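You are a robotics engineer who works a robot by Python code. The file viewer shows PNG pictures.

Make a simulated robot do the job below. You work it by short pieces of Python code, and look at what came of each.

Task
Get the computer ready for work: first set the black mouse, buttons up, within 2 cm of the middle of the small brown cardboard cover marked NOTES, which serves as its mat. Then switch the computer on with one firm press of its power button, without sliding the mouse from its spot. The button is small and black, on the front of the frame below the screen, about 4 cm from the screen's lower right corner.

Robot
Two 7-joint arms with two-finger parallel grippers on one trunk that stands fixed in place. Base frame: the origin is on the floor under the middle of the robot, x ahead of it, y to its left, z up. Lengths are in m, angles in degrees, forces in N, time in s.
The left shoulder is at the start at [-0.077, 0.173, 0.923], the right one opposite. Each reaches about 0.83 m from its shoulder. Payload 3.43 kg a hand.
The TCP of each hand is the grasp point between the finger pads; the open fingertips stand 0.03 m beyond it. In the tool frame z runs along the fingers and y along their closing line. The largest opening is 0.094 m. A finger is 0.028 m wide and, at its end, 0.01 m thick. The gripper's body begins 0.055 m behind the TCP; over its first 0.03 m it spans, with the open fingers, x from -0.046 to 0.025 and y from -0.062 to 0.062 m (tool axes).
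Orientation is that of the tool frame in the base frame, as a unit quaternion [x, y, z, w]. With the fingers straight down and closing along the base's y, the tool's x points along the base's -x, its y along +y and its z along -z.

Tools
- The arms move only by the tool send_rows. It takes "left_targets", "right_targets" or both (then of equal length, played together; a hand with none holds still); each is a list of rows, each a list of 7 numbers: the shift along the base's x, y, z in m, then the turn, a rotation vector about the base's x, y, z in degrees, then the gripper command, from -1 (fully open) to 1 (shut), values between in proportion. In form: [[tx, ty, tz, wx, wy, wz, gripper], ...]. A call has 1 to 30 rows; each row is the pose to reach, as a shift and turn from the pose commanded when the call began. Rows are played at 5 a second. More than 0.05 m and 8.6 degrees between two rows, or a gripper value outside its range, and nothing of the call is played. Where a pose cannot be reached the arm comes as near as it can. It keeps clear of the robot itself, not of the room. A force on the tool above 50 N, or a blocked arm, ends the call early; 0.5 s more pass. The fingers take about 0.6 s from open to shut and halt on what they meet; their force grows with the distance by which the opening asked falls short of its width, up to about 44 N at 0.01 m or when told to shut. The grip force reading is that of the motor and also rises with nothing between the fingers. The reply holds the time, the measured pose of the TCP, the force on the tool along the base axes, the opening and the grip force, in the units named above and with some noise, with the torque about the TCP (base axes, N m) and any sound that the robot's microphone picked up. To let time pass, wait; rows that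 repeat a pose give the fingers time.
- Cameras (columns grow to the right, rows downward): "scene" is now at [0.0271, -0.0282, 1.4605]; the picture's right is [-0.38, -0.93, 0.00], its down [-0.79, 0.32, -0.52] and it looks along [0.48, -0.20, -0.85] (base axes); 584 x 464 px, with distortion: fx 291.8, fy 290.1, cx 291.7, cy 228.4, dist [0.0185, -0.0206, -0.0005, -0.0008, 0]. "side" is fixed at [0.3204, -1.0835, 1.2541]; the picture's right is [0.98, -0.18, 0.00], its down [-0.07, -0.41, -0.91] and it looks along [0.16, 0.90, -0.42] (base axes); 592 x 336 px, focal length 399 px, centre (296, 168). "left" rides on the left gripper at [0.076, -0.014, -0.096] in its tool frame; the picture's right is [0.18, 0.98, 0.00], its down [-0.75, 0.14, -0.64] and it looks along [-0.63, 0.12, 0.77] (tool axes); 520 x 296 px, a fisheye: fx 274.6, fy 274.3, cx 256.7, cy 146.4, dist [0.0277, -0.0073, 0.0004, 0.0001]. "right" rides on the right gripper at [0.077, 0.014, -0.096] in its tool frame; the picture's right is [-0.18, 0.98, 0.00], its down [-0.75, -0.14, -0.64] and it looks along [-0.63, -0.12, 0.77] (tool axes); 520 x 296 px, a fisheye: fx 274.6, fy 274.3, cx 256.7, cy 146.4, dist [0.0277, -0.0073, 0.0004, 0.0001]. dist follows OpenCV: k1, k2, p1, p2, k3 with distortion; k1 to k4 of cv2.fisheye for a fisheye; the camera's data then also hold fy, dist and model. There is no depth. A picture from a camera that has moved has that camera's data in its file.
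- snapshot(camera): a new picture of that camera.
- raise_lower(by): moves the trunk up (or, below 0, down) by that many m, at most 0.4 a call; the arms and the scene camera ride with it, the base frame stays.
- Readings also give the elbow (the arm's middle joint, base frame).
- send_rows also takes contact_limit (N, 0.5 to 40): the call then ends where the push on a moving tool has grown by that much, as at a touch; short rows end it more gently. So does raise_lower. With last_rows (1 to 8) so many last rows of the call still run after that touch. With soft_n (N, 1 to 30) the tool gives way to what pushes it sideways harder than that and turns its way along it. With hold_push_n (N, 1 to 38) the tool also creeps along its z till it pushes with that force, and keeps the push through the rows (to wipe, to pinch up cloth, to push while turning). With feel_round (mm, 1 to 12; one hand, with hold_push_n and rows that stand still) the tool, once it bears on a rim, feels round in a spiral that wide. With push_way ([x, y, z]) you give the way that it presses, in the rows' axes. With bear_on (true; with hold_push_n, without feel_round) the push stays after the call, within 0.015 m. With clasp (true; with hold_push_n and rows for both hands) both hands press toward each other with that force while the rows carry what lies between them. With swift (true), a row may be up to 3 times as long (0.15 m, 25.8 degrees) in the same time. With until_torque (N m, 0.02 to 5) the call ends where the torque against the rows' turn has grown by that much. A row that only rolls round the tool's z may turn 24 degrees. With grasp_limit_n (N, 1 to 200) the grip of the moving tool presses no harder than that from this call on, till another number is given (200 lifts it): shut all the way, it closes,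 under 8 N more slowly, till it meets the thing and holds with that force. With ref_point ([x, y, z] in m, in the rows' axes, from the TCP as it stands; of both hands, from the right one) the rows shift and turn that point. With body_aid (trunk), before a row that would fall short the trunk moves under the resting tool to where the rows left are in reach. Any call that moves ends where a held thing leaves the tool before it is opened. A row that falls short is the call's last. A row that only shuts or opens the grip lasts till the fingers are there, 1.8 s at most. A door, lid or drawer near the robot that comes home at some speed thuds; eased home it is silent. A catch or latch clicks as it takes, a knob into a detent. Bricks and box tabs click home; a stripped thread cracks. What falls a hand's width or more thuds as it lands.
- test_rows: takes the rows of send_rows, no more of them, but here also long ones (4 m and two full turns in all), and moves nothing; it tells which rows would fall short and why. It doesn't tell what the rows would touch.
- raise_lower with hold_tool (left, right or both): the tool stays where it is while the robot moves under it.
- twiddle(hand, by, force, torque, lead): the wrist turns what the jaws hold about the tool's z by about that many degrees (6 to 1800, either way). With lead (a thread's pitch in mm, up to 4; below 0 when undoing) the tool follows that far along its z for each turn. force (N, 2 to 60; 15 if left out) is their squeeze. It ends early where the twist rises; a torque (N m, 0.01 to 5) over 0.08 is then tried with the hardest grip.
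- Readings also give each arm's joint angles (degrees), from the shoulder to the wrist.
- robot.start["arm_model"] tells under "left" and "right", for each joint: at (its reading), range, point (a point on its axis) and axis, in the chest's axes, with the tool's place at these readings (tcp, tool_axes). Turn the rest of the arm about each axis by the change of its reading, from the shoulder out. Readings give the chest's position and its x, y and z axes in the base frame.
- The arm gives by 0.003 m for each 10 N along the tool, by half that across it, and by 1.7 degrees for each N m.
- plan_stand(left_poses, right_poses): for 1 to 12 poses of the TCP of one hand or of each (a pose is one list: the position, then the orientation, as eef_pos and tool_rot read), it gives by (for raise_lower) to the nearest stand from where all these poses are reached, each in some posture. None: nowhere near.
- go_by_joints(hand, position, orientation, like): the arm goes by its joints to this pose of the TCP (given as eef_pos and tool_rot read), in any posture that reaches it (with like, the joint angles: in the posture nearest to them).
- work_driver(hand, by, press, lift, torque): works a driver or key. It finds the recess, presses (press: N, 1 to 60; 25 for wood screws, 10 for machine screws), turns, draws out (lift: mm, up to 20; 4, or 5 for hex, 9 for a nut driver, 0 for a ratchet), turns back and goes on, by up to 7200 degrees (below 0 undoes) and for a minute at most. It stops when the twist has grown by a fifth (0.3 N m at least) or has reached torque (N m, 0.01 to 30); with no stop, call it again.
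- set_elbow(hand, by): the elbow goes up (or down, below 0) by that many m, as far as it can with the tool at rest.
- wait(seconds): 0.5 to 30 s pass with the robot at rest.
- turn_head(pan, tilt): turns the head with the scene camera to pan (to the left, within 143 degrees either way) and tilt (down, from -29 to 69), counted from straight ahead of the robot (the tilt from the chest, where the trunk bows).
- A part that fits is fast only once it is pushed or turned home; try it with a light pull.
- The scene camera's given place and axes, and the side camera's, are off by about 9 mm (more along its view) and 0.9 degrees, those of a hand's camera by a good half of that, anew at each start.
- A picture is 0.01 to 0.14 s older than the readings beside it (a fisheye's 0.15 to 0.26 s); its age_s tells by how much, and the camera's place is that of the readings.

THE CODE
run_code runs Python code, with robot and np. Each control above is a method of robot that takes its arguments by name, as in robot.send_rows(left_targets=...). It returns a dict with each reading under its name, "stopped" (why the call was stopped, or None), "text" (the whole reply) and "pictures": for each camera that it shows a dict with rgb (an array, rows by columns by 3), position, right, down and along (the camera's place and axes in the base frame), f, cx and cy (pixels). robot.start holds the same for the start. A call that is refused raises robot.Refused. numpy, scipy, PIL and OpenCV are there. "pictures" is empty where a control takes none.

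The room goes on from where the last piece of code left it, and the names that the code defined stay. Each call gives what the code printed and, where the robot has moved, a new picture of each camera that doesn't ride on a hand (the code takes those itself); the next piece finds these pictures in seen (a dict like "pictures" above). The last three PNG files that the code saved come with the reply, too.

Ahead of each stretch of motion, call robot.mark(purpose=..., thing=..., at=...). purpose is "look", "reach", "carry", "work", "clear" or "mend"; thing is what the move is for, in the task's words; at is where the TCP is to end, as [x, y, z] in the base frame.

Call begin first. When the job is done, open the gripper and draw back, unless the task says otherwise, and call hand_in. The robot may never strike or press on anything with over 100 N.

Request:
begin()

```text
The code runs in /workdir/runs/start0.
time_s: 0.0
left_eef_pos: [0.3526, 0.0891, 1.0849]
left_tool_rot: [0.0, 1.0, 0.0, 0.0]
left_contact_force: [-0.5, -0.8, -0.5]
left_ft_torque: [0.0, 0.01, -0.01]
left_width: 0.094
left_grasp_force: 0.1
left_joint angles: [-32.0, 18.7, 1.6, 60.7, -23.5, 101.7, 27.0]
left_elbow: [0.0917, 0.2054, 1.1971]
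right_eef_pos: [0.323, -0.2828, 1.1259]
right_tool_rot: [0.0, 1.0, 0.001, 0.0]
right_contact_force: [-0.8, 0.0, -0.2]
right_ft_torque: [0.03, 0.03, -0.02]
right_width: 0.0941
right_grasp_force: 0.0
right_joint angles: [-1.3, 7.2, 11.5, 56.0, -24.4, 108.8, 1.1]
right_elbow: [0.0529, -0.2715, 1.206]
trunk travel left (down, up): [-0.2, 0.135]
chest position: [-0.1052, -0.0003, 0.9286]
chest axes: [[0.9831, -0.0002, -0.183], [0.0002, 1.0, 0.0], [0.183, 0.0, 0.9831]]
head pan, tilt: [-22.2, 58.8]
at 0 s; pictures: scene, side
```

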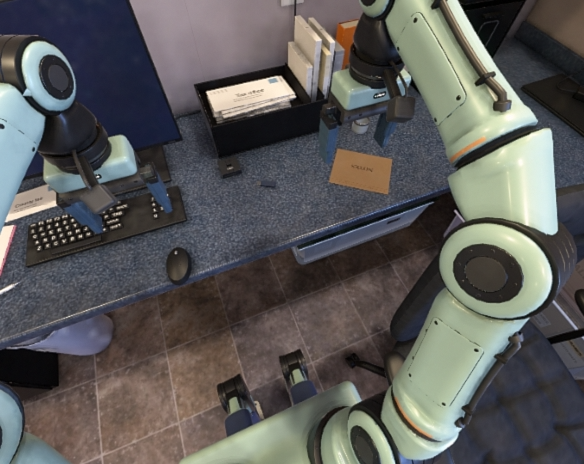

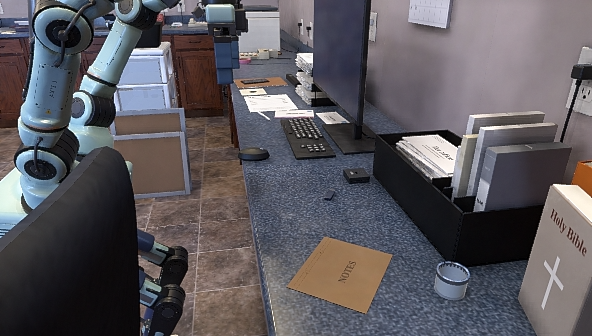

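```python
import numpy as np, cv2
from PIL import Image
print(robot.start.keys())
P=robot.start['pictures']
for k,v in P.items():
    print(k,{a:(b if a!='rgb' else b.shape) for a,b in v.items()})
def save(p,name,s=2,box=None):
    im=p['rgb']
    if box: im=im[box[1]:box[3],box[0]:box[2]]
    im=cv2.resize(im,None,fx=s,fy=s,interpolation=cv2.INTER_CUBIC)
    Image.fromarray(im).save(name)
L=robot.snapshot(camera='left'); R=robot.snapshot(camera='right')
print(L['text'])
L0=L['pictures']['left'];R0=R['pictures']['right']
print({a:b for a,b in L0.items() if a!='rgb'})
save(L0,'l.png');save(R0,'r.png');save(P['scene'],'s.png')
print(robot.start['arm_model'])
```

```text
dict_keys(['stopped', 'text', 'time_s', 'left_eef_pos', 'left_tool_rot', 'left_contact_force', 'left_ft_torque', 'left_width', 'left_grasp_force', 'left_joint angles', 'left_elbow', 'right_eef_pos', 'right_tool_rot', 'right_contact_force', 'right_ft_torque', 'right_width', 'right_grasp_force', 'right_joint angles', 'right_elbow', 'trunk travel left (down, up)', 'chest position', 'chest axes', 'head pan, tilt', 'pictures', 'arm_model'])
scene {'position': array([ 0.0271, -0.0282,  1.4605]), 'right': array([-0.3774, -0.926 ,  0.    ]), 'down': array([-0.7917,  0.3227, -0.5187]), 'along': array([ 0.4804, -0.1958, -0.8549]), 'f': 291.8, 'cx': 291.7, 'cy': 228.4, 'fy': 290.1, 'dist': array([ 0.0185, -0.0206, -0.0005, -0.0008,  0.    ]), 'model': 'radial', 'age_s': 0.014, 'rgb': (464, 584, 3)}
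right {'position': array([ 0.2456, -0.2679,  1.222 ]), 'right': array([0.1848, 0.9828, 0.001 ]), 'down': array([ 0.753 , -0.1422,  0.6424]), 'along': array([ 0.6315, -0.118 , -0.7663]), 'f': 274.6, 'cx': 256.7, 'cy': 146.4, 'fy': 274.3, 'dist': array([ 0.0277, -0.0073,  0.0004,  0.0001]), 'model': 'fisheye', 'age_s': 0.167, 'rgb': (296, 520, 3)}
left {'position': array([0.2757, 0.0741, 1.1821]), 'right': array([-0.1848,  0.9828,  0.0013]), 'down': array([0.7535, 0.1408, 0.6423]), 'along': array([ 0.6309,  0.1198, -0.7665]), 'f': 274.6, 'cx': 256.7, 'cy': 146.4, 'fy': 274.3, 'dist': array([ 0.0277, -0.0073,  0.0004,  0.0001]), 'model': 'fisheye', 'age_s': 0.23, 'rgb': (296, 520, 3)}
side {'position': array([ 0.3204, -1.0835,  1.2541]), 'right': array([ 0.9844, -0.176 ,  0.    ]), 'down': array([-0.0731, -0.4086, -0.9098]), 'along': array([ 0.1601,  0.8956, -0.4151]), 'f': 399.3, 'cx': 296.0, 'cy': 168.0, 'age_s': 0.036, 'rgb': (336, 592, 3)}
taken
{'position': array([0.2757, 0.0741, 1.1821]), 'right': array([-0.1848,  0.9828,  0.0013]), 'down': array([0.7535, 0.1408, 0.6423]), 'along': array([ 0.6309,  0.1198, -0.7665]), 'f': 274.6, 'cx': 256.7, 'cy': 146.4, 'fy': 274.3, 'dist': array([ 0.0277, -0.0073,  0.0004,  0.0001]), 'model': 'fisheye', 'age_s': 0.23}
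{'left': {'at': [-31.98, 18.71, 1.61, 60.68, -23.5, 101.69, 27.03], 'range': [[-129.0, 129.0], [-84.0, 118.0], [-147.0, 147.0], [2.0, 147.0], [-164.0, 164.0], [-115.0, 115.0], [-172.0, 172.0]], 'point': [[0.03, 0.1192, -0.1485], [0.03, 0.1734, 0.0], [0.0563, 0.1894, 0.0917], [0.1457, 0.2053, 0.3013], [0.2185, 0.1785, 0.3669], [0.3846, 0.0884, 0.4395], [0.3974, 0.0884, 0.3707]], 'axis': [[0.0, 0.3429, 0.9394], [0.5297, 0.7968, -0.2909], [-0.2721, -0.1652, -0.948], [0.552, 0.7802, -0.2944], [-0.8205, 0.4451, -0.3587], [0.4469, 0.8907, 0.0832], [-0.183, 0.0, 0.9831]], 'slides': [False, False, False, False, False, False, False], 'tcp': [0.4221, 0.0884, 0.238], 'tool_axes': [[-0.9831, 0.0002, -0.183], [0.0002, 1.0, 0.0001], [0.183, 0.0, -0.9831]]}, 'right': {'at': [-1.29, 7.15, 11.48, 55.97, -24.44, 108.78, 1.09], 'range': [[-129.0, 129.0], [-84.0, 118.0], [-147.0, 147.0], [2.0, 147.0], [-164.0, 164.0], [-115.0, 115.0], [-172.0, 172.0]], 'point': [[0.03, -0.1192, -0.1485], [0.03, -0.1734, 0.0], [0.042, -0.2061, 0.0902], [0.1045, -0.2734, 0.2994], [0.1719, -0.2866, 0.3743], [0.3483, -0.283, 0.4734], [0.3612, -0.283, 0.4046]], 'axis': [[0.0, 0.3429, -0.9394], [-0.0225, 0.9391, 0.3428], [0.1245, -0.3376, 0.933], [-0.2195, 0.9077, 0.3577], [0.8716, 0.0178, 0.4899], [-0.0186, 0.9998, -0.0032], [0.1832, 0.0002, -0.9831]], 'slides': [False, False, False, False, False, False, False], 'tcp': [0.3859, -0.283, 0.2719], 'tool_axes': [[-0.9831, 0.0002, -0.1832], [0.0002, 1.0, 0.0003], [0.1832, 0.0002, -0.9831]]}}
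at 0 s; pictures: l.png, r.png, s.png
```

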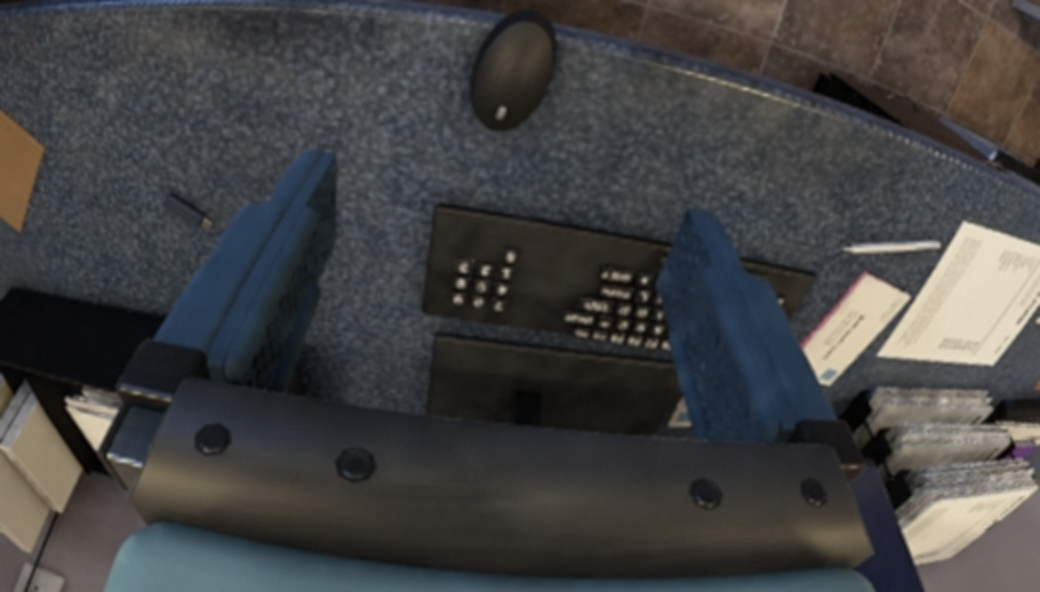

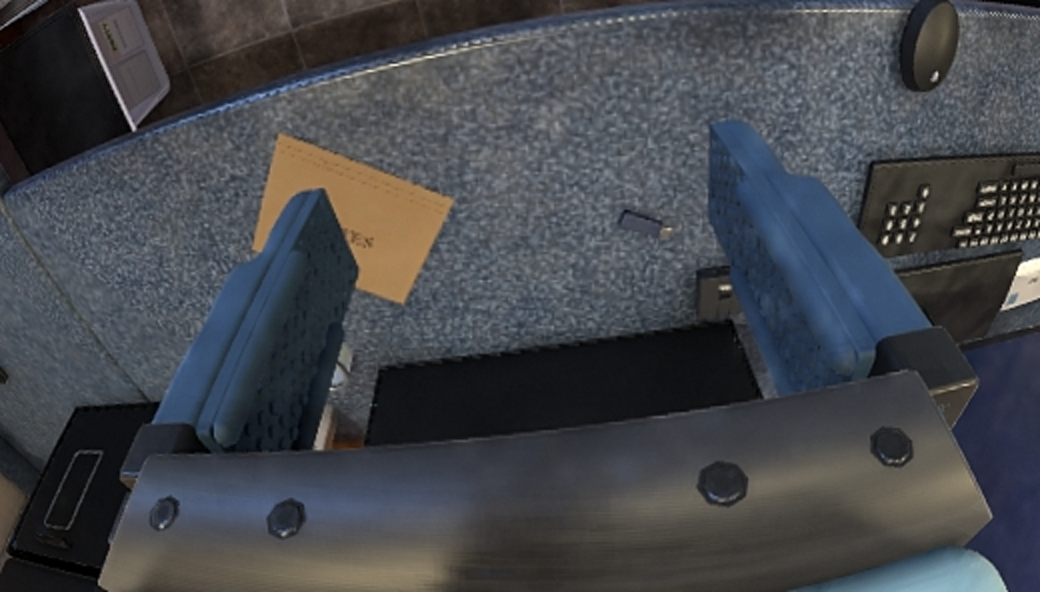

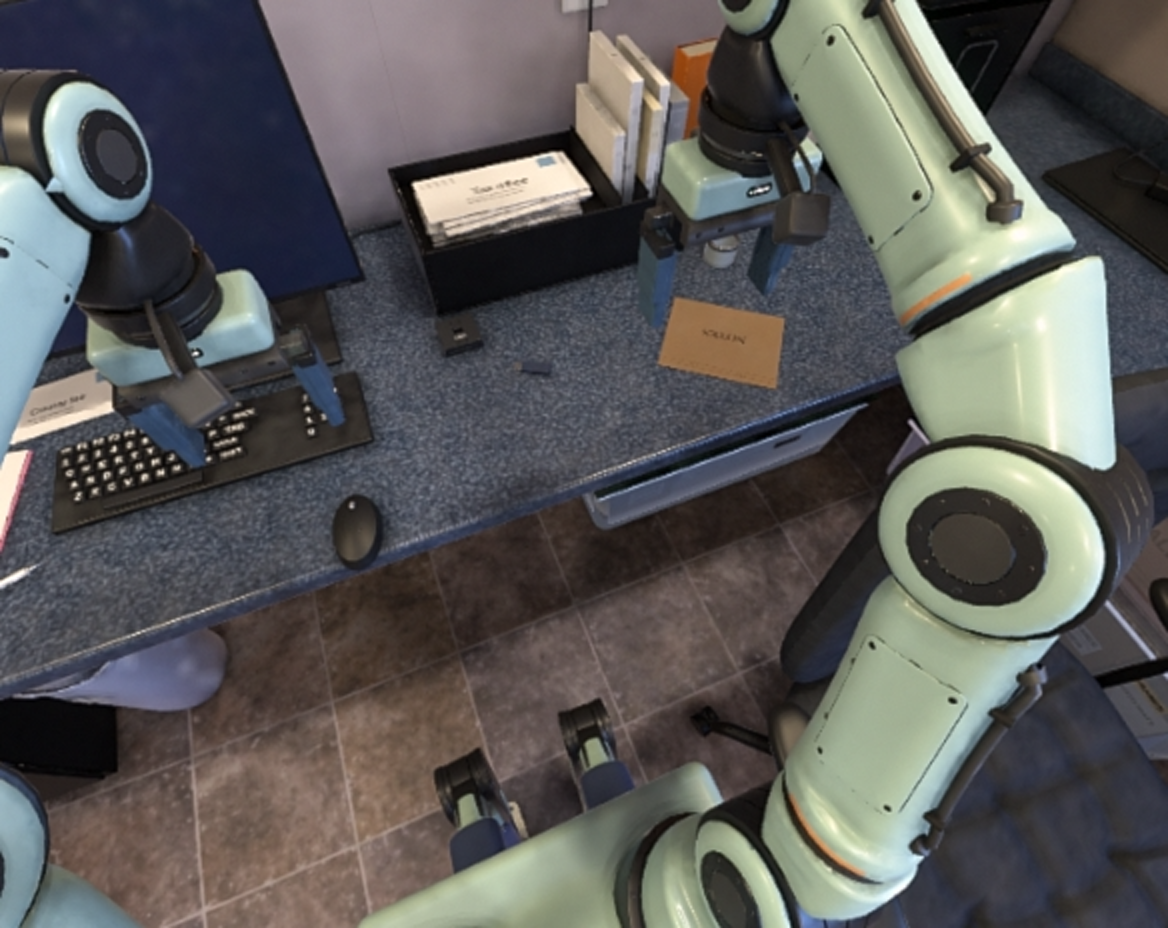

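```python
S0=P['scene'];D0=P['side']
def ray(p,u,v):
    fy=p.get('fy',p['f'])
    K=np.array([[p['f'],0,p['cx']],[0,fy,p['cy']],[0,0,1.]])
    pt=np.array([[[u,v]]],float)
    m=p.get('model')
    if m=='fisheye': q=cv2.fisheye.undistortPoints(pt,K,np.array(p['dist'],float))[0,0]
    elif m=='radial': q=cv2.undistortPoints(pt,K,np.array(p['dist'],float))[0,0]
    else: q=[(u-p['cx'])/p['f'],(v-p['cy'])/fy]
    d=q[0]*np.array(p['right'])+q[1]*np.array(p['down'])+np.array(p['along'])
    return np.array(p['position']),d/np.linalg.norm(d)
def proj(p,X):
    X=np.atleast_2d(np.array(X,float))-p['position']
    c=np.stack([X@p['right'],X@p['down'],X@p['along']],1)
    fy=p.get('fy',p['f'])
    K=np.array([[p['f'],0,p['cx']],[0,fy,p['cy']],[0,0,1.]])
    m=p.get('model')
    if m=='fisheye': return cv2.fisheye.projectPoints(c[None],np.zeros(3),np.zeros(3),K,np.array(p['dist'],float))[0][0]
    return cv2.projectPoints(c,np.zeros(3),np.zeros(3),K,np.array(p['dist'],float) if m=='radial' else np.zeros(5))[0][:,0]
def onz(p,u,v,z):
    o,d=ray(p,u,v); return o+d*(z-o[2])/d[2]
def tri(*obs):
    A=np.zeros((3,3));b=np.zeros(3);rs=[]
    for p,u,v in obs:
        o,d=ray(p,u,v);M=np.eye(3)-np.outer(d,d);A+=M;b+=M@o;rs.append((o,M))
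    X=np.linalg.solve(A,b)
    return X.round(4),[round(float(np.linalg.norm(M@(X-o))),4) for o,M in rs]
def crop(p,box,s):
    im=p['rgb'][box[1]:box[3],box[0]:box[2]]
    im=cv2.resize(im,None,fx=s,fy=s,interpolation=cv2.INTER_CUBIC)
    return im
def gam(im,g=0.6): return (255*(im/255.)**g).astype(np.uint8)
def grid(p,box,s,g=1,step=10):
    im=gam(crop(p,box,s),g).copy()
    for u in range((box[0]//step+1)*step,box[2],step):
        x=int((u-box[0]+.5)*s); cv2.line(im,(x,0),(x,8),(255,255,0),1); cv2.putText(im,str(u),(x-12,20),0,0.35,(255,255,0),1)
    for v in range((box[1]//step+1)*step,box[3],step):
        y=int((v-box[1]+.5)*s); cv2.line(im,(0,y),(8,y),(255,255,0),1); cv2.putText(im,str(v),(10,y+4),0,0.35,(255,255,0),1)
    return im
Image.fromarray(grid(S0,(100,90,220,300),6,0.6)).save('a.png')
Image.fromarray(grid(D0,(220,60,420,200),6,0.6)).save('b.png')
Image.fromarray(grid(D0,(260,200,420,330),6,0.8)).save('c.png')
```

```text
at 0 s; pictures: a.png, b.png, c.png
```

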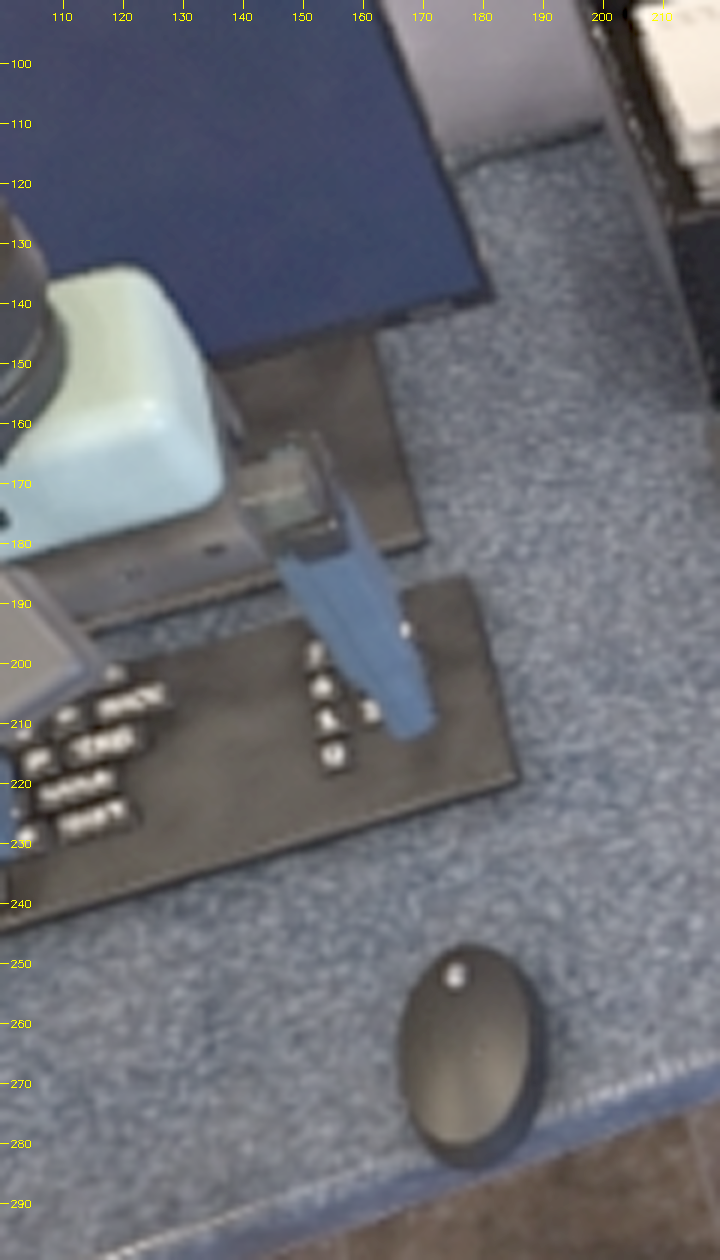

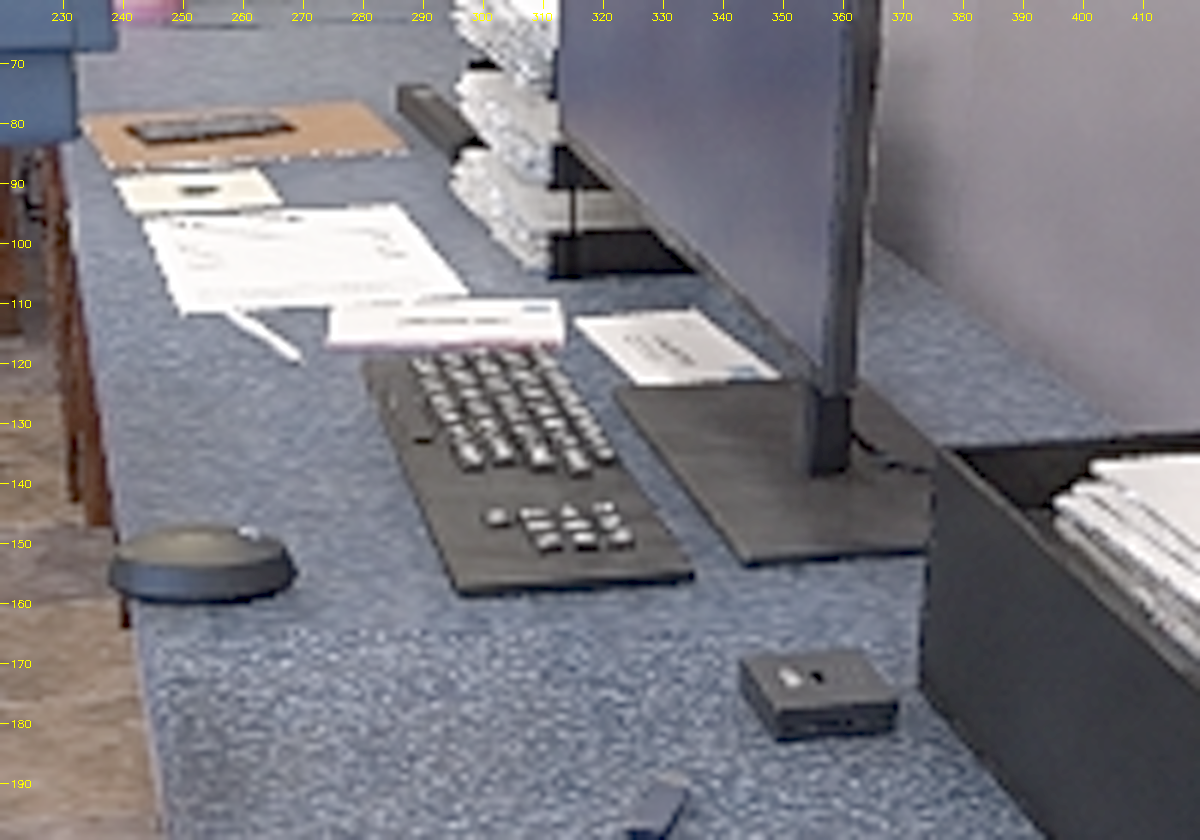

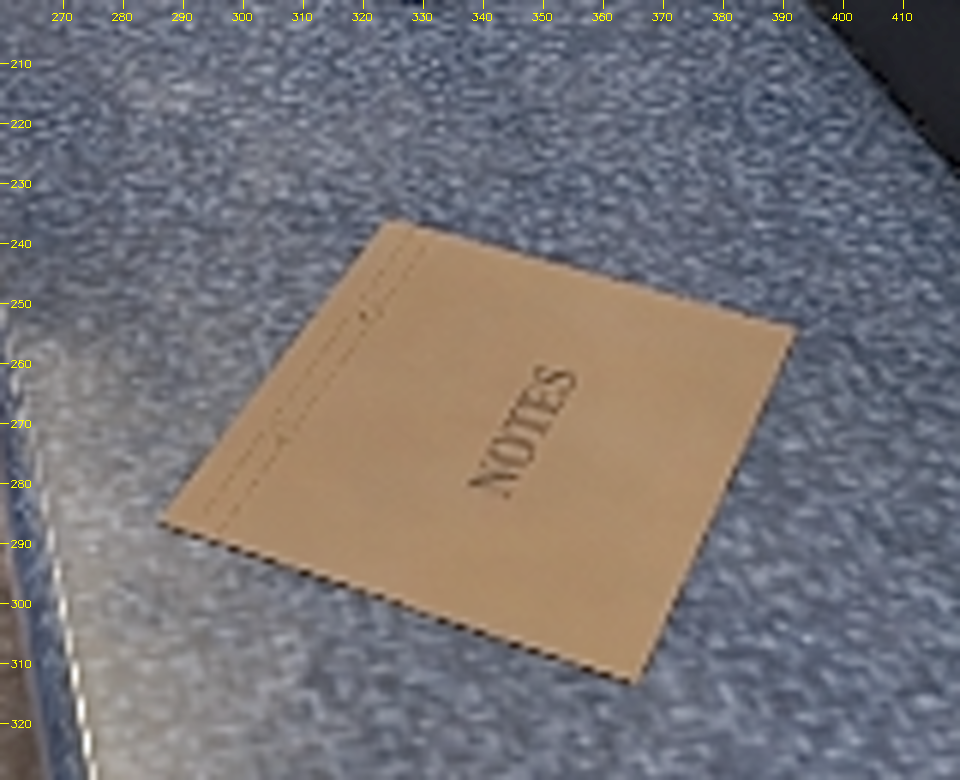

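```python
Image.fromarray(grid(S0,(310,130,410,210),8,0.8)).save('a.png')
Image.fromarray(np.vstack([grid(R0,(110,50,250,170),6,0.8),grid(R0,(380,0,520,130),6,0.7)])).save('b.png')
Image.fromarray(grid(L0,(190,0,310,180),6,0.7)).save('c.png')
```

```text
at 0 s; pictures: a.png, b.png, c.png
```

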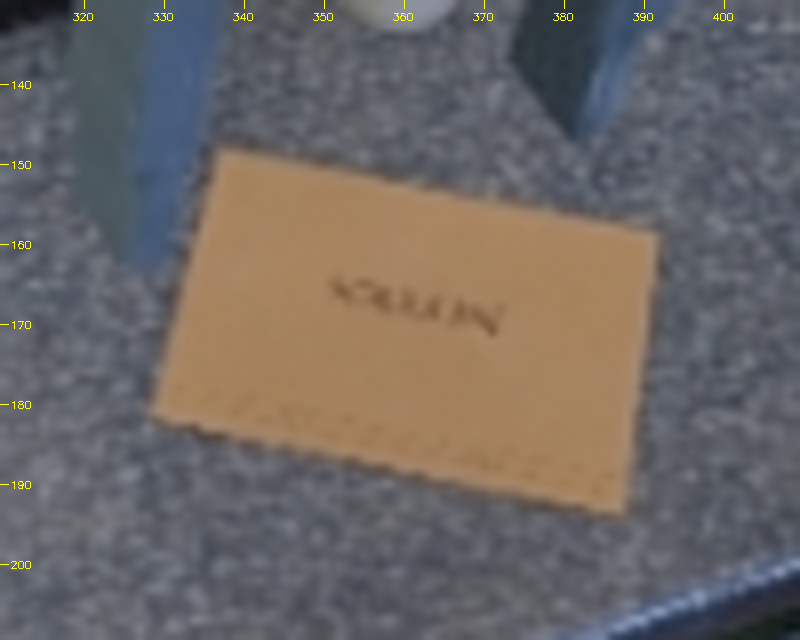

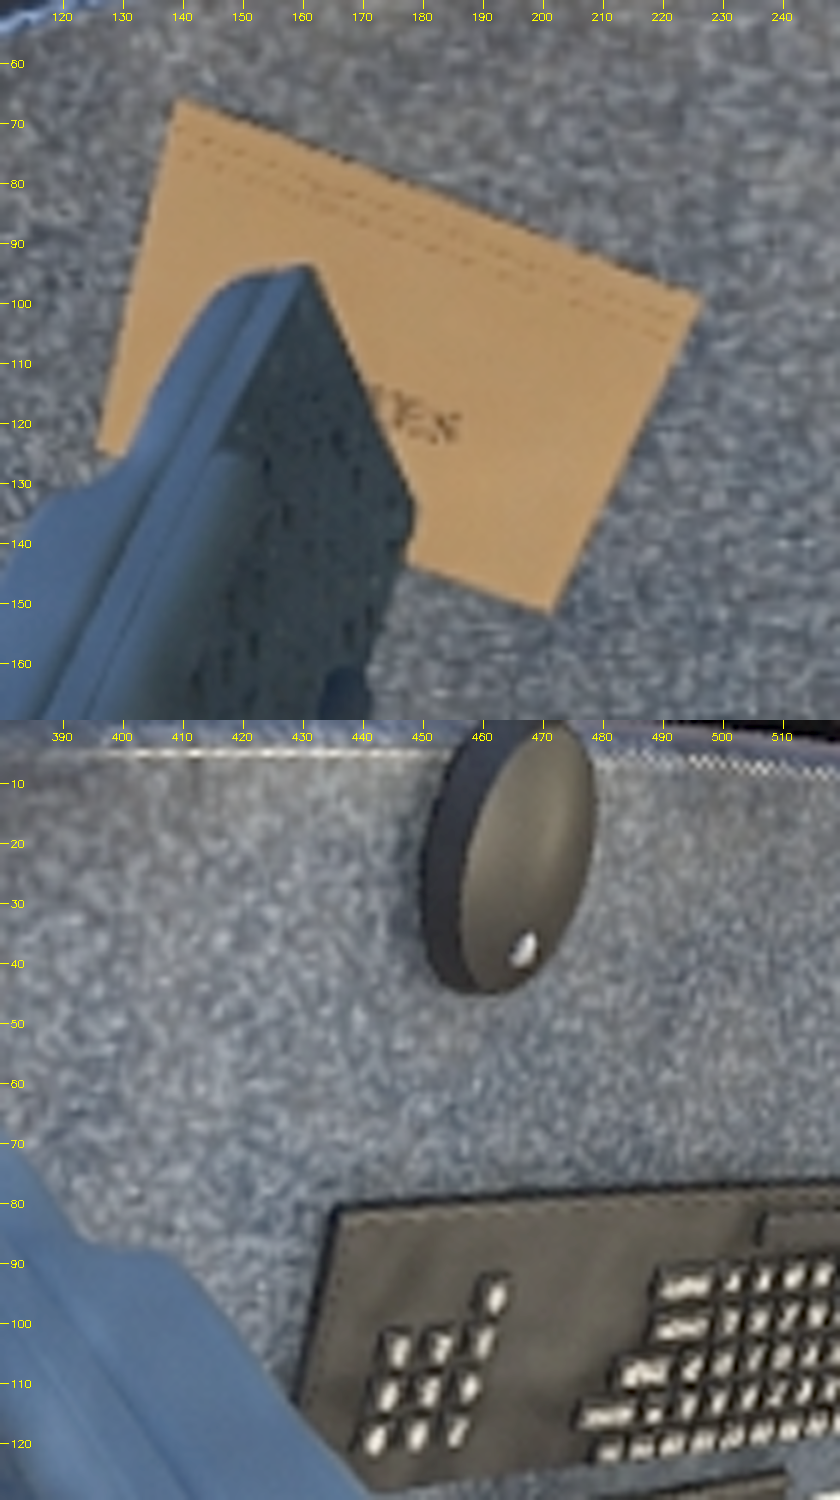

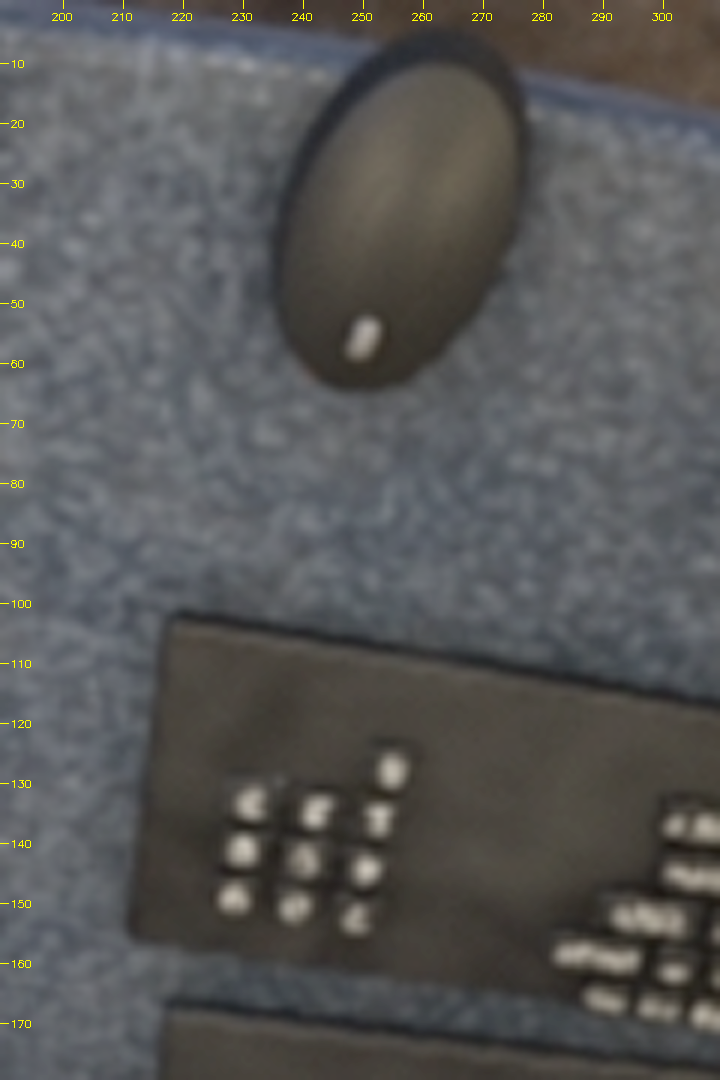

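```python
obs={
'c_near_left':[(S0,328.3,181.6),(D0,323.8,236.2),(R0,227,99.3)],
'c_far_left':[(S0,337,147.8),(D0,392.5,254),(R0,201.7,151.7)],
'c_far_right':[(S0,392,158.7),(D0,365.6,313.5),(R0,125.5,124.2)],
'c_near_right':[(S0,387.7,193.7),(D0,285.8,286.5),(R0,139,65.7)],
'wheel':[(S0,175.6,251.9),(D0,260.8,148),(R0,467,37.5),(L0,250.3,55.8)],
'kb0':[(S0,155,215.3),(D0,302.3,145.5),(R0,462.3,95.5),(L0,255,127.8)],
'kbcorner':[(S0,186,219),(D0,295.7,157.5),(R0,435.5,81.3),(L0,218,102.8)],
'mon':[(S0,181.7,139.3),(D0,357,125)],
'standc':[(S0,170.3,179.7),(D0,343.7,152.7),(L0,217.3,167)],
}
for k,o in obs.items():
    print(k,tri(*o), 'noside',tri(*[a for a in o if a[0] is not D0]) if len(o)>2 else '')
```

```text
c_near_left (array([ 0.5158, -0.3668,  0.7557]), [0.0219, 0.0063, 0.0161]) noside (array([ 0.5096, -0.3615,  0.7713]), [0.0189, 0.0189])
c_far_left (array([ 0.6373, -0.4575,  0.7574]), [0.0212, 0.0052, 0.0167]) noside (array([ 0.6699, -0.4756,  0.7231]), [0.0186, 0.0186])
c_far_right (array([ 0.5264, -0.6041,  0.7583]), [0.0211, 0.0038, 0.0179]) noside (array([ 0.3924, -0.4427,  0.9669]), [0.0128, 0.0128])
c_near_right (array([ 0.4059, -0.5136,  0.7579]), [0.0218, 0.0049, 0.0178]) noside (array([ 0.3612, -0.4473,  0.8665]), [0.0148, 0.0148])
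wheel (array([0.4237, 0.1032, 0.7936]), [0.0242, 0.011, 0.0122, 0.0102]) noside (array([0.4181, 0.099 , 0.8124]), [0.0203, 0.0159, 0.007])
kb0 (array([0.5654, 0.1368, 0.779 ]), [0.0255, 0.0108, 0.0115, 0.0107]) noside (array([0.5588, 0.133 , 0.7933]), [0.0224, 0.0153, 0.0093])
kbcorner (array([0.53  , 0.0627, 0.7685]), [0.0252, 0.0103, 0.0125, 0.0092]) noside (array([0.5246, 0.0608, 0.7823]), [0.0219, 0.0166, 0.0071])
mon (array([0.7132, 0.0136, 0.8862]), [0.0167, 0.0167]) noside 
standc (array([0.6937, 0.0777, 0.7693]), [0.0218, 0.0132, 0.0115]) noside (array([0.5762, 0.0691, 0.8961]), [0.0113, 0.0113])
at 0 s; pictures: none, as the robot has not moved
```

```python
Image.fromarray(np.vstack([grid(S0,(50,170,190,250),7,0.8),grid(S0,(290,90,430,175),7,0.8)])).save('a.png')
Image.fromarray(np.vstack([grid(S0,(200,140,300,200),9,0.7),grid(R0,(290,90,390,170),9,0.7)])).save('b.png')
Image.fromarray(np.vstack([grid(D0,(190,0,290,100),8,0.7),grid(D0,(300,150,400,210),8,0.7)])).save('c.png')
```

```text
at 0 s; pictures: a.png, b.png, c.png
```

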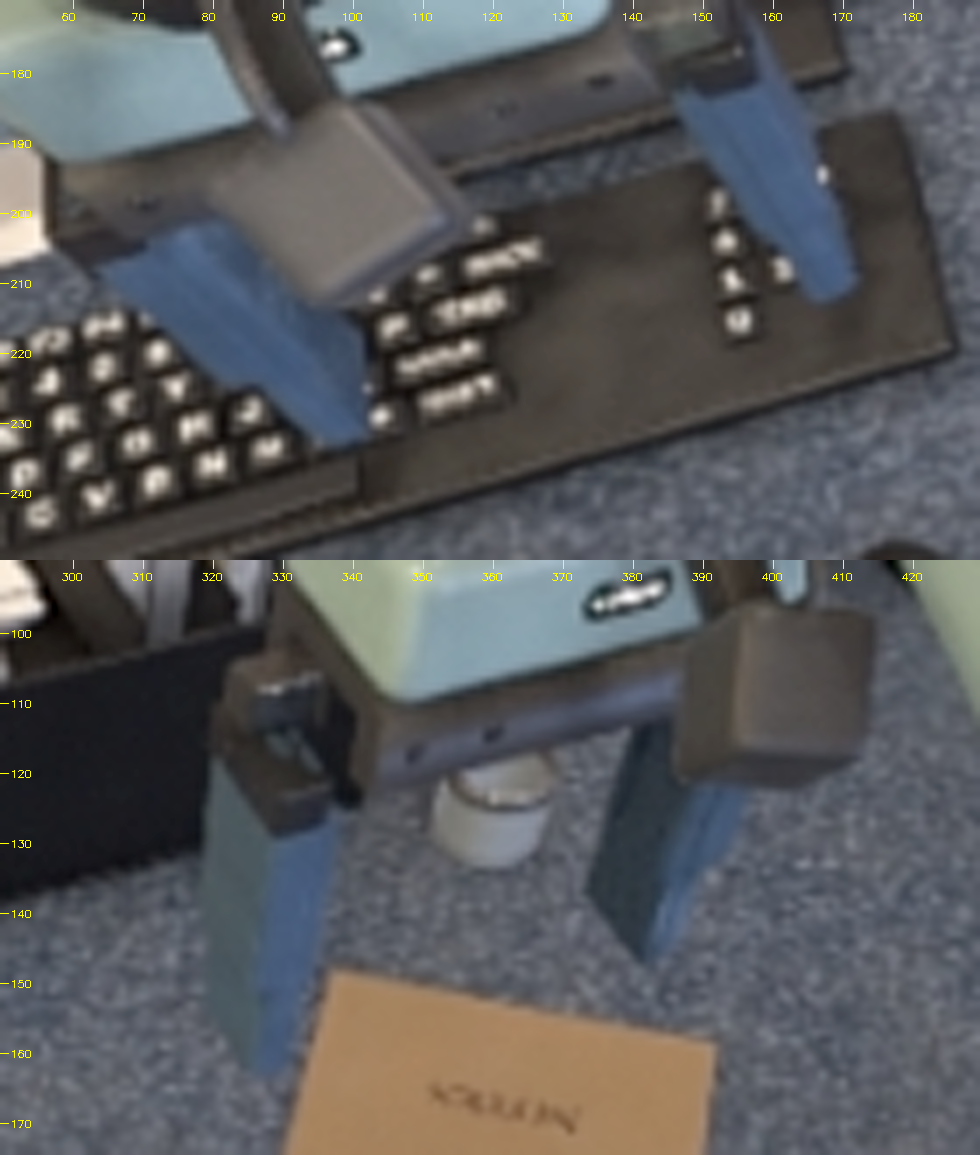

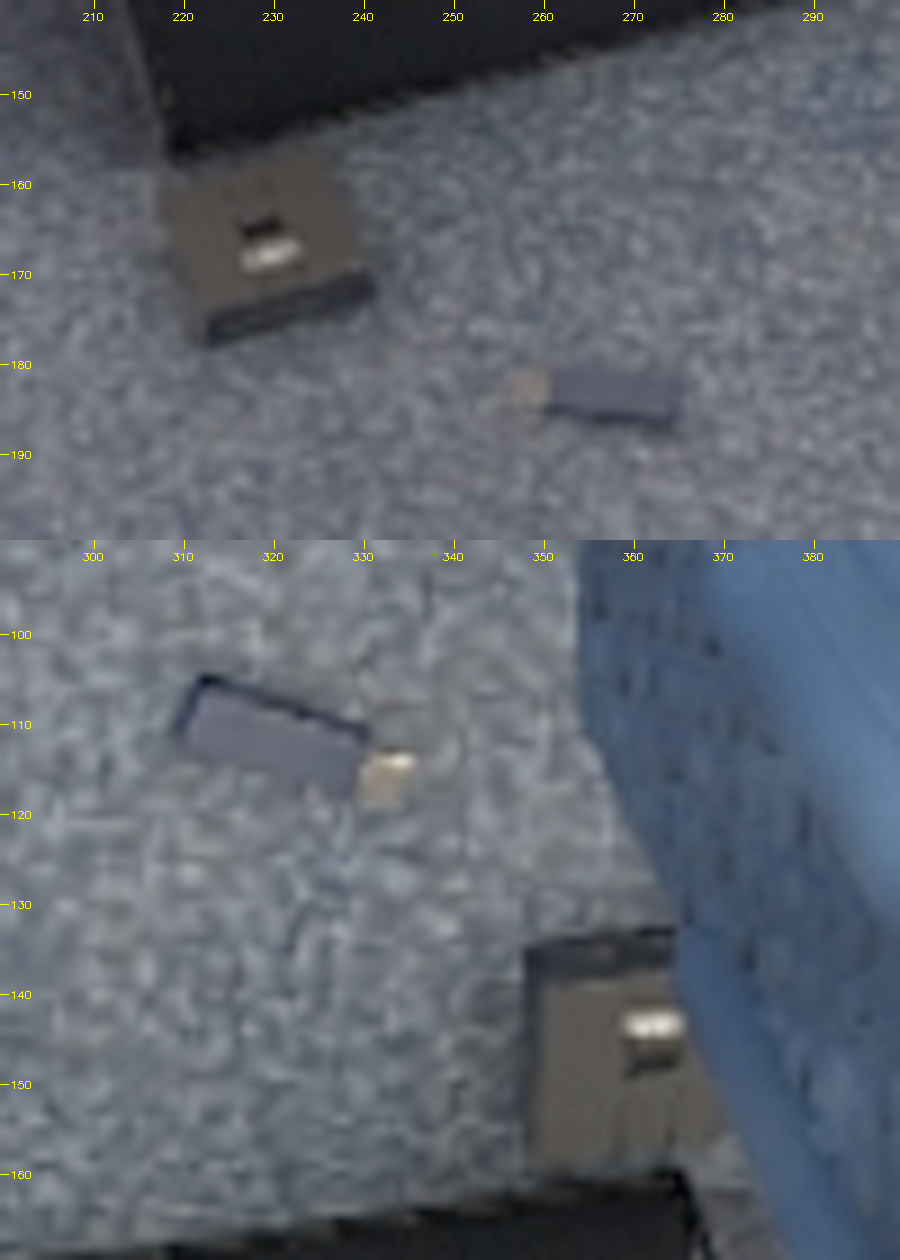

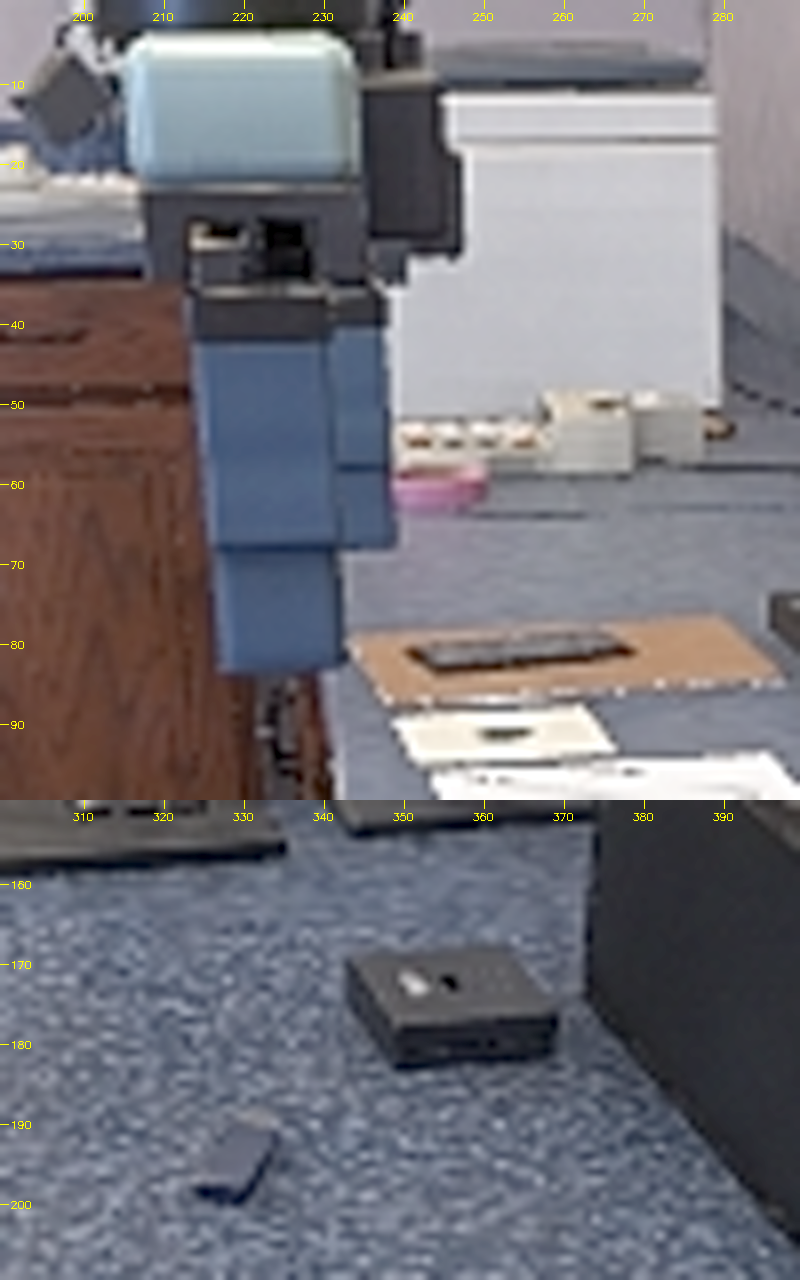

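```python
from scipy.spatial.transform import Rotation as Rot
from scipy.optimize import least_squares
obs['hub']=[(S0,229.5,167.8),(D0,351.2,172.2),(R0,362,143.4)]
obs['usb']=[(S0,258.3,182.5),(D0,331,189),(R0,332.3,116),(L0,104,111.5)]
known=[(R0,[0.309,-0.3298,1.0959],161.3,93.7),(R0,[0.337,-0.3298,1.0959],178.8,134),(R0,[0.309,-0.2358,1.0959],354.5,63),(R0,[0.337,-0.2358,1.0959],354,108),
(S0,[0.309,-0.3298,1.0959],382,147.5),(S0,[0.337,-0.3298,1.0959],373.5,137),(S0,[0.309,-0.2258,1.0959],326,163),
(D0,[0.309,-0.3398,1.0959],217,83.3),(D0,[0.337,-0.3398,1.0959],232.5,83),
(S0,[0.3386,0.1361,1.0549],102,231.5),(S0,[0.3386,0.0421,1.0549],166,212.8),(S0,[0.3386,0.0321,1.0549],172,211),
(L0,[0.3386,0.0421,1.0549],167.5,76),(L0,[0.3386,0.1361,1.0549],344,105),(L0,[0.3666,0.1361,1.0549],329.5,141)]
for p,X,u,v in known: print(proj(p,X).round(1),u,v)
def adj(p,d):
    q=dict(p);Rm=Rot.from_rotvec(d[3:]).as_matrix()
    q['position']=p['position']+d[:3]
    for k in('right','down','along'): q[k]=Rm@p[k]
    return q
cams=[S0,D0,R0,L0]
idx=lambda p:[i for i,c in enumerate(cams) if c is p][0]
names=list(obs)
sig=np.array([[.006]*3+[np.radians(.6)]*3]*2+[[.0035]*3+[np.radians(.4)]*3]*2)
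def res(x):
    d=x[:24].reshape(4,6);C=[adj(c,d[i]) for i,c in enumerate(cams)];X=x[24:].reshape(-1,3)
    r=[(d/sig).ravel()]
    for n,Xi in zip(names,X):
        for p,u,v in obs[n]: r.append((proj(C[idx(p)],Xi)[0]-[u,v])/0.6)
    for p,Xi,u,v in known: r.append((proj(C[idx(p)],Xi)[0]-[u,v])/(2.5 if p.get('model')=='fisheye' else 1.2))
    r.append((X[:4,2]-X[:4,2].mean())/0.0005)
    return np.concatenate(r)
x0=np.concatenate([np.zeros(24)]+[tri(*obs[n])[0] for n in names])
sol=least_squares(res,x0,loss='soft_l1',f_scale=2)
d=sol.x[:24].reshape(4,6);print(d[:,:3].round(4),np.degrees(d[:,3:]).round(2))
for n,X in zip(names,sol.x[24:].reshape(-1,3)): print(n,X.round(4))
print(res(sol.x)[24:].round(1))
S0a,D0a,R0a,L0a=[adj(c,d[i]) for i,c in enumerate(cams)]
```

```text
[[166.7 101.7]] 161.3 93.7
[[183.5 140.8]] 178.8 134
[[341.2  72.4]] 354.5 63
[[341.9 116.9]] 354 108
[[391.6 152.9]] 382 147.5
[[383.  142.4]] 373.5 137
[[337.7 169.9]] 326 163
[[218.3  81. ]] 217 83.3
[[233.7  80.4]] 232.5 83
[[121.3 238.9]] 102 231.5
[[180.9 220.2]] 166 212.8
[[187.  218.3]] 172 211
[[172.4  70.8]] 167.5 76
[[346.1  99.9]] 344 105
[[329.5 139. ]] 329.5 141
[[-0.0035 -0.0096 -0.01  ]
 [-0.0008 -0.0036  0.0013]
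 [ 0.0077 -0.0038 -0.0083]
 [-0.0021  0.0016 -0.0007]] [[-0.97  1.01 -0.18]
 [ 0.26  0.38 -0.35]
 [ 0.06 -0.75  0.18]
 [-0.19  0.16 -0.29]]
c_near_left [ 0.5097 -0.3753  0.7598]
c_far_left [ 0.6304 -0.4652  0.7598]
c_far_right [ 0.5218 -0.6102  0.7598]
c_near_right [ 0.4021 -0.5199  0.7599]
wheel [0.421  0.0925 0.7935]
kb0 [0.5609 0.1248 0.7789]
kbcorner [0.5265 0.0521 0.7677]
mon [ 0.7012 -0.0072  0.8831]
standc [0.6858 0.0656 0.7651]
hub [ 0.6552 -0.1108  0.7789]
usb [ 0.5805 -0.1744  0.7656]
[ 0.1  0.3  0.1 -0.5 -0.2  0.1 -0.4 -0.1 -0.2  0.  -0.3  0.2 -0.1 -0.2
 -0.2  0.2  0.1  0.1 -0.   0.6  0.1  0.1  0.1  0.2  0.1  0.2 -0.1 -0.3
 -0.3  0.3  0.1 -0.1  0.1  0.  -0.4 -0.3 -0.5  0.   0.3  0.2 -0.   0.3
  0.3  0.2  0.4  0.4 -0.2 -0.3  0.1  0.4  0.3 -0.4  0.  -0.5 -0.5  0.4
  0.1  0.1  0.5 -0.5  0.1  0.3  0.6 -0.2 -0.2 -0.4  0.6  0.3  0.6 -0.6
 -0.6 -0.1  0.4 -0.5  0.8  0.4 -1.1 -0.8 -1.   0.6 -0.3 -0.4 -0.2 -0.5
  0.7  0.3 -0.   0.  -0.1 -0.3  0.7  0.1 -0.5  0.2 -0.2  0.1  1.1 -0.1
 -0.  -0.4 -0.7  0.7 -0.1 -0.1  0.   0.1]
at 0 s; pictures: none, as the robot has not moved
```

```python
def px(box,s,pts): return [(box[0]+x/s-.5,box[1]+y/s-.5) for x,y in pts]
# top rim of mouse (light area) in left cam, scene cam, right cam
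rimL=px((190,0),6,[(440,65),(485,80),(515,130),(520,190),(505,265),(460,335),(410,378),(360,390),(310,365),(285,310),(288,230),(320,150),(375,88)])
rimS=px((100,90),6,[(470,946),(510,965),(528,1020),(528,1075),(505,1125),(465,1148),(425,1130),(402,1080),(402,1030),(425,970)])
rimR=px((380,-120),6,[(560,722),(590,760),(597,830),(580,910),(545,970),(505,990),(470,970),(460,900),(475,820),(515,750)])
for z in (0.775,0.78,0.785):
  for nm,c,r in (('L',L0a,rimL),('S',S0a,rimS),('R',R0a,rimR)):
    Q=np.array([onz(c,u,v,z)[:2] for u,v in r])
    e=cv2.fitEllipse((Q*1000).astype(np.float32));print(z,nm,np.round(e[0],1),np.round(e[1],1),round(e[2]-90,1))
outL=px((190,0),6,[(440,30),(500,55),(527,120),(400,40),(340,95),(295,170),(275,260)])
print([onz(L0a,u,v,0.759).round(3) for u,v in outL])
for u,v in [(238,156),(269,155),(253,160)]: print(onz(D0a,u,v,0.762))
# desk edge
for u,v in [(130,291),(200,269),(300,238)]: print('edge',onz(S0a,u,v,0.758))
# monitor
print(tri((S0a,181.7,139.3),(D0a,357,125)))
for u,v in [(181.7,139.3),(162,144),(136,149.5),(27,178)]: print('monbottom',onz(S0a,u,v,0.883))
for u,v in [(357,125),(313,82)]: print('monbottomD',onz(D0a,u,v,0.883))
Image.fromarray(grid(S0,(140,115,200,160),16,0.5,5)).save('a.png')
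Image.fromarray(grid(D0,(330,90,380,140),16,0.5,5)).save('b.png')
Image.fromarray(grid(R0,(440,120,520,220),9,0.5,10)).save('c.png')
```

```text
0.775 L [398.1  97.2] [54.8 90.6] -9.4
0.775 S [399.3  98.9] [52.4 93.6] -8.9
0.775 R [398.3 106. ] [55.7 91.6] -7.5
0.78 L [396.6  96.9] [54.1 89.4] -9.4
0.78 S [396.5  97.8] [52.  92.9] -8.9
0.78 R [396.7 101.7] [55.1 90.6] -7.5
0.785 L [395.1  96.7] [53.4 88.3] -9.4
0.785 S [393.8  96.8] [51.6 92.2] -8.9
0.785 R [395.   97.4] [54.4 89.6] -7.5
[array([0.348, 0.098, 0.759]), array([0.351, 0.114, 0.759]), array([0.367, 0.124, 0.759]), array([0.352, 0.089, 0.759]), array([0.369, 0.076, 0.759]), array([0.391, 0.068, 0.759]), array([0.416, 0.067, 0.759])]
[0.34853242 0.11562428 0.762     ]
[0.44755363 0.10405722 0.762     ]
[0.39318602 0.07318142 0.762     ]
edge [0.37799431 0.22037392 0.758     ]
edge [0.37219803 0.05244273 0.758     ]
edge [ 0.36152728 -0.21776524  0.758     ]
(array([ 0.7011, -0.0073,  0.8831]), [0.0008, 0.0008])
monbottom [ 0.7024967  -0.00722069  0.883     ]
monbottom [0.70305776 0.04511607 0.883     ]
monbottom [0.70642035 0.11165639 0.883     ]
monbottom [0.70217766 0.37040729 0.883     ]
monbottomD [ 0.70005643 -0.00888133  0.883     ]
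monbottomD [0.70265463 0.59410543 0.883     ]
at 0 s; pictures: a.png, b.png, c.png
```

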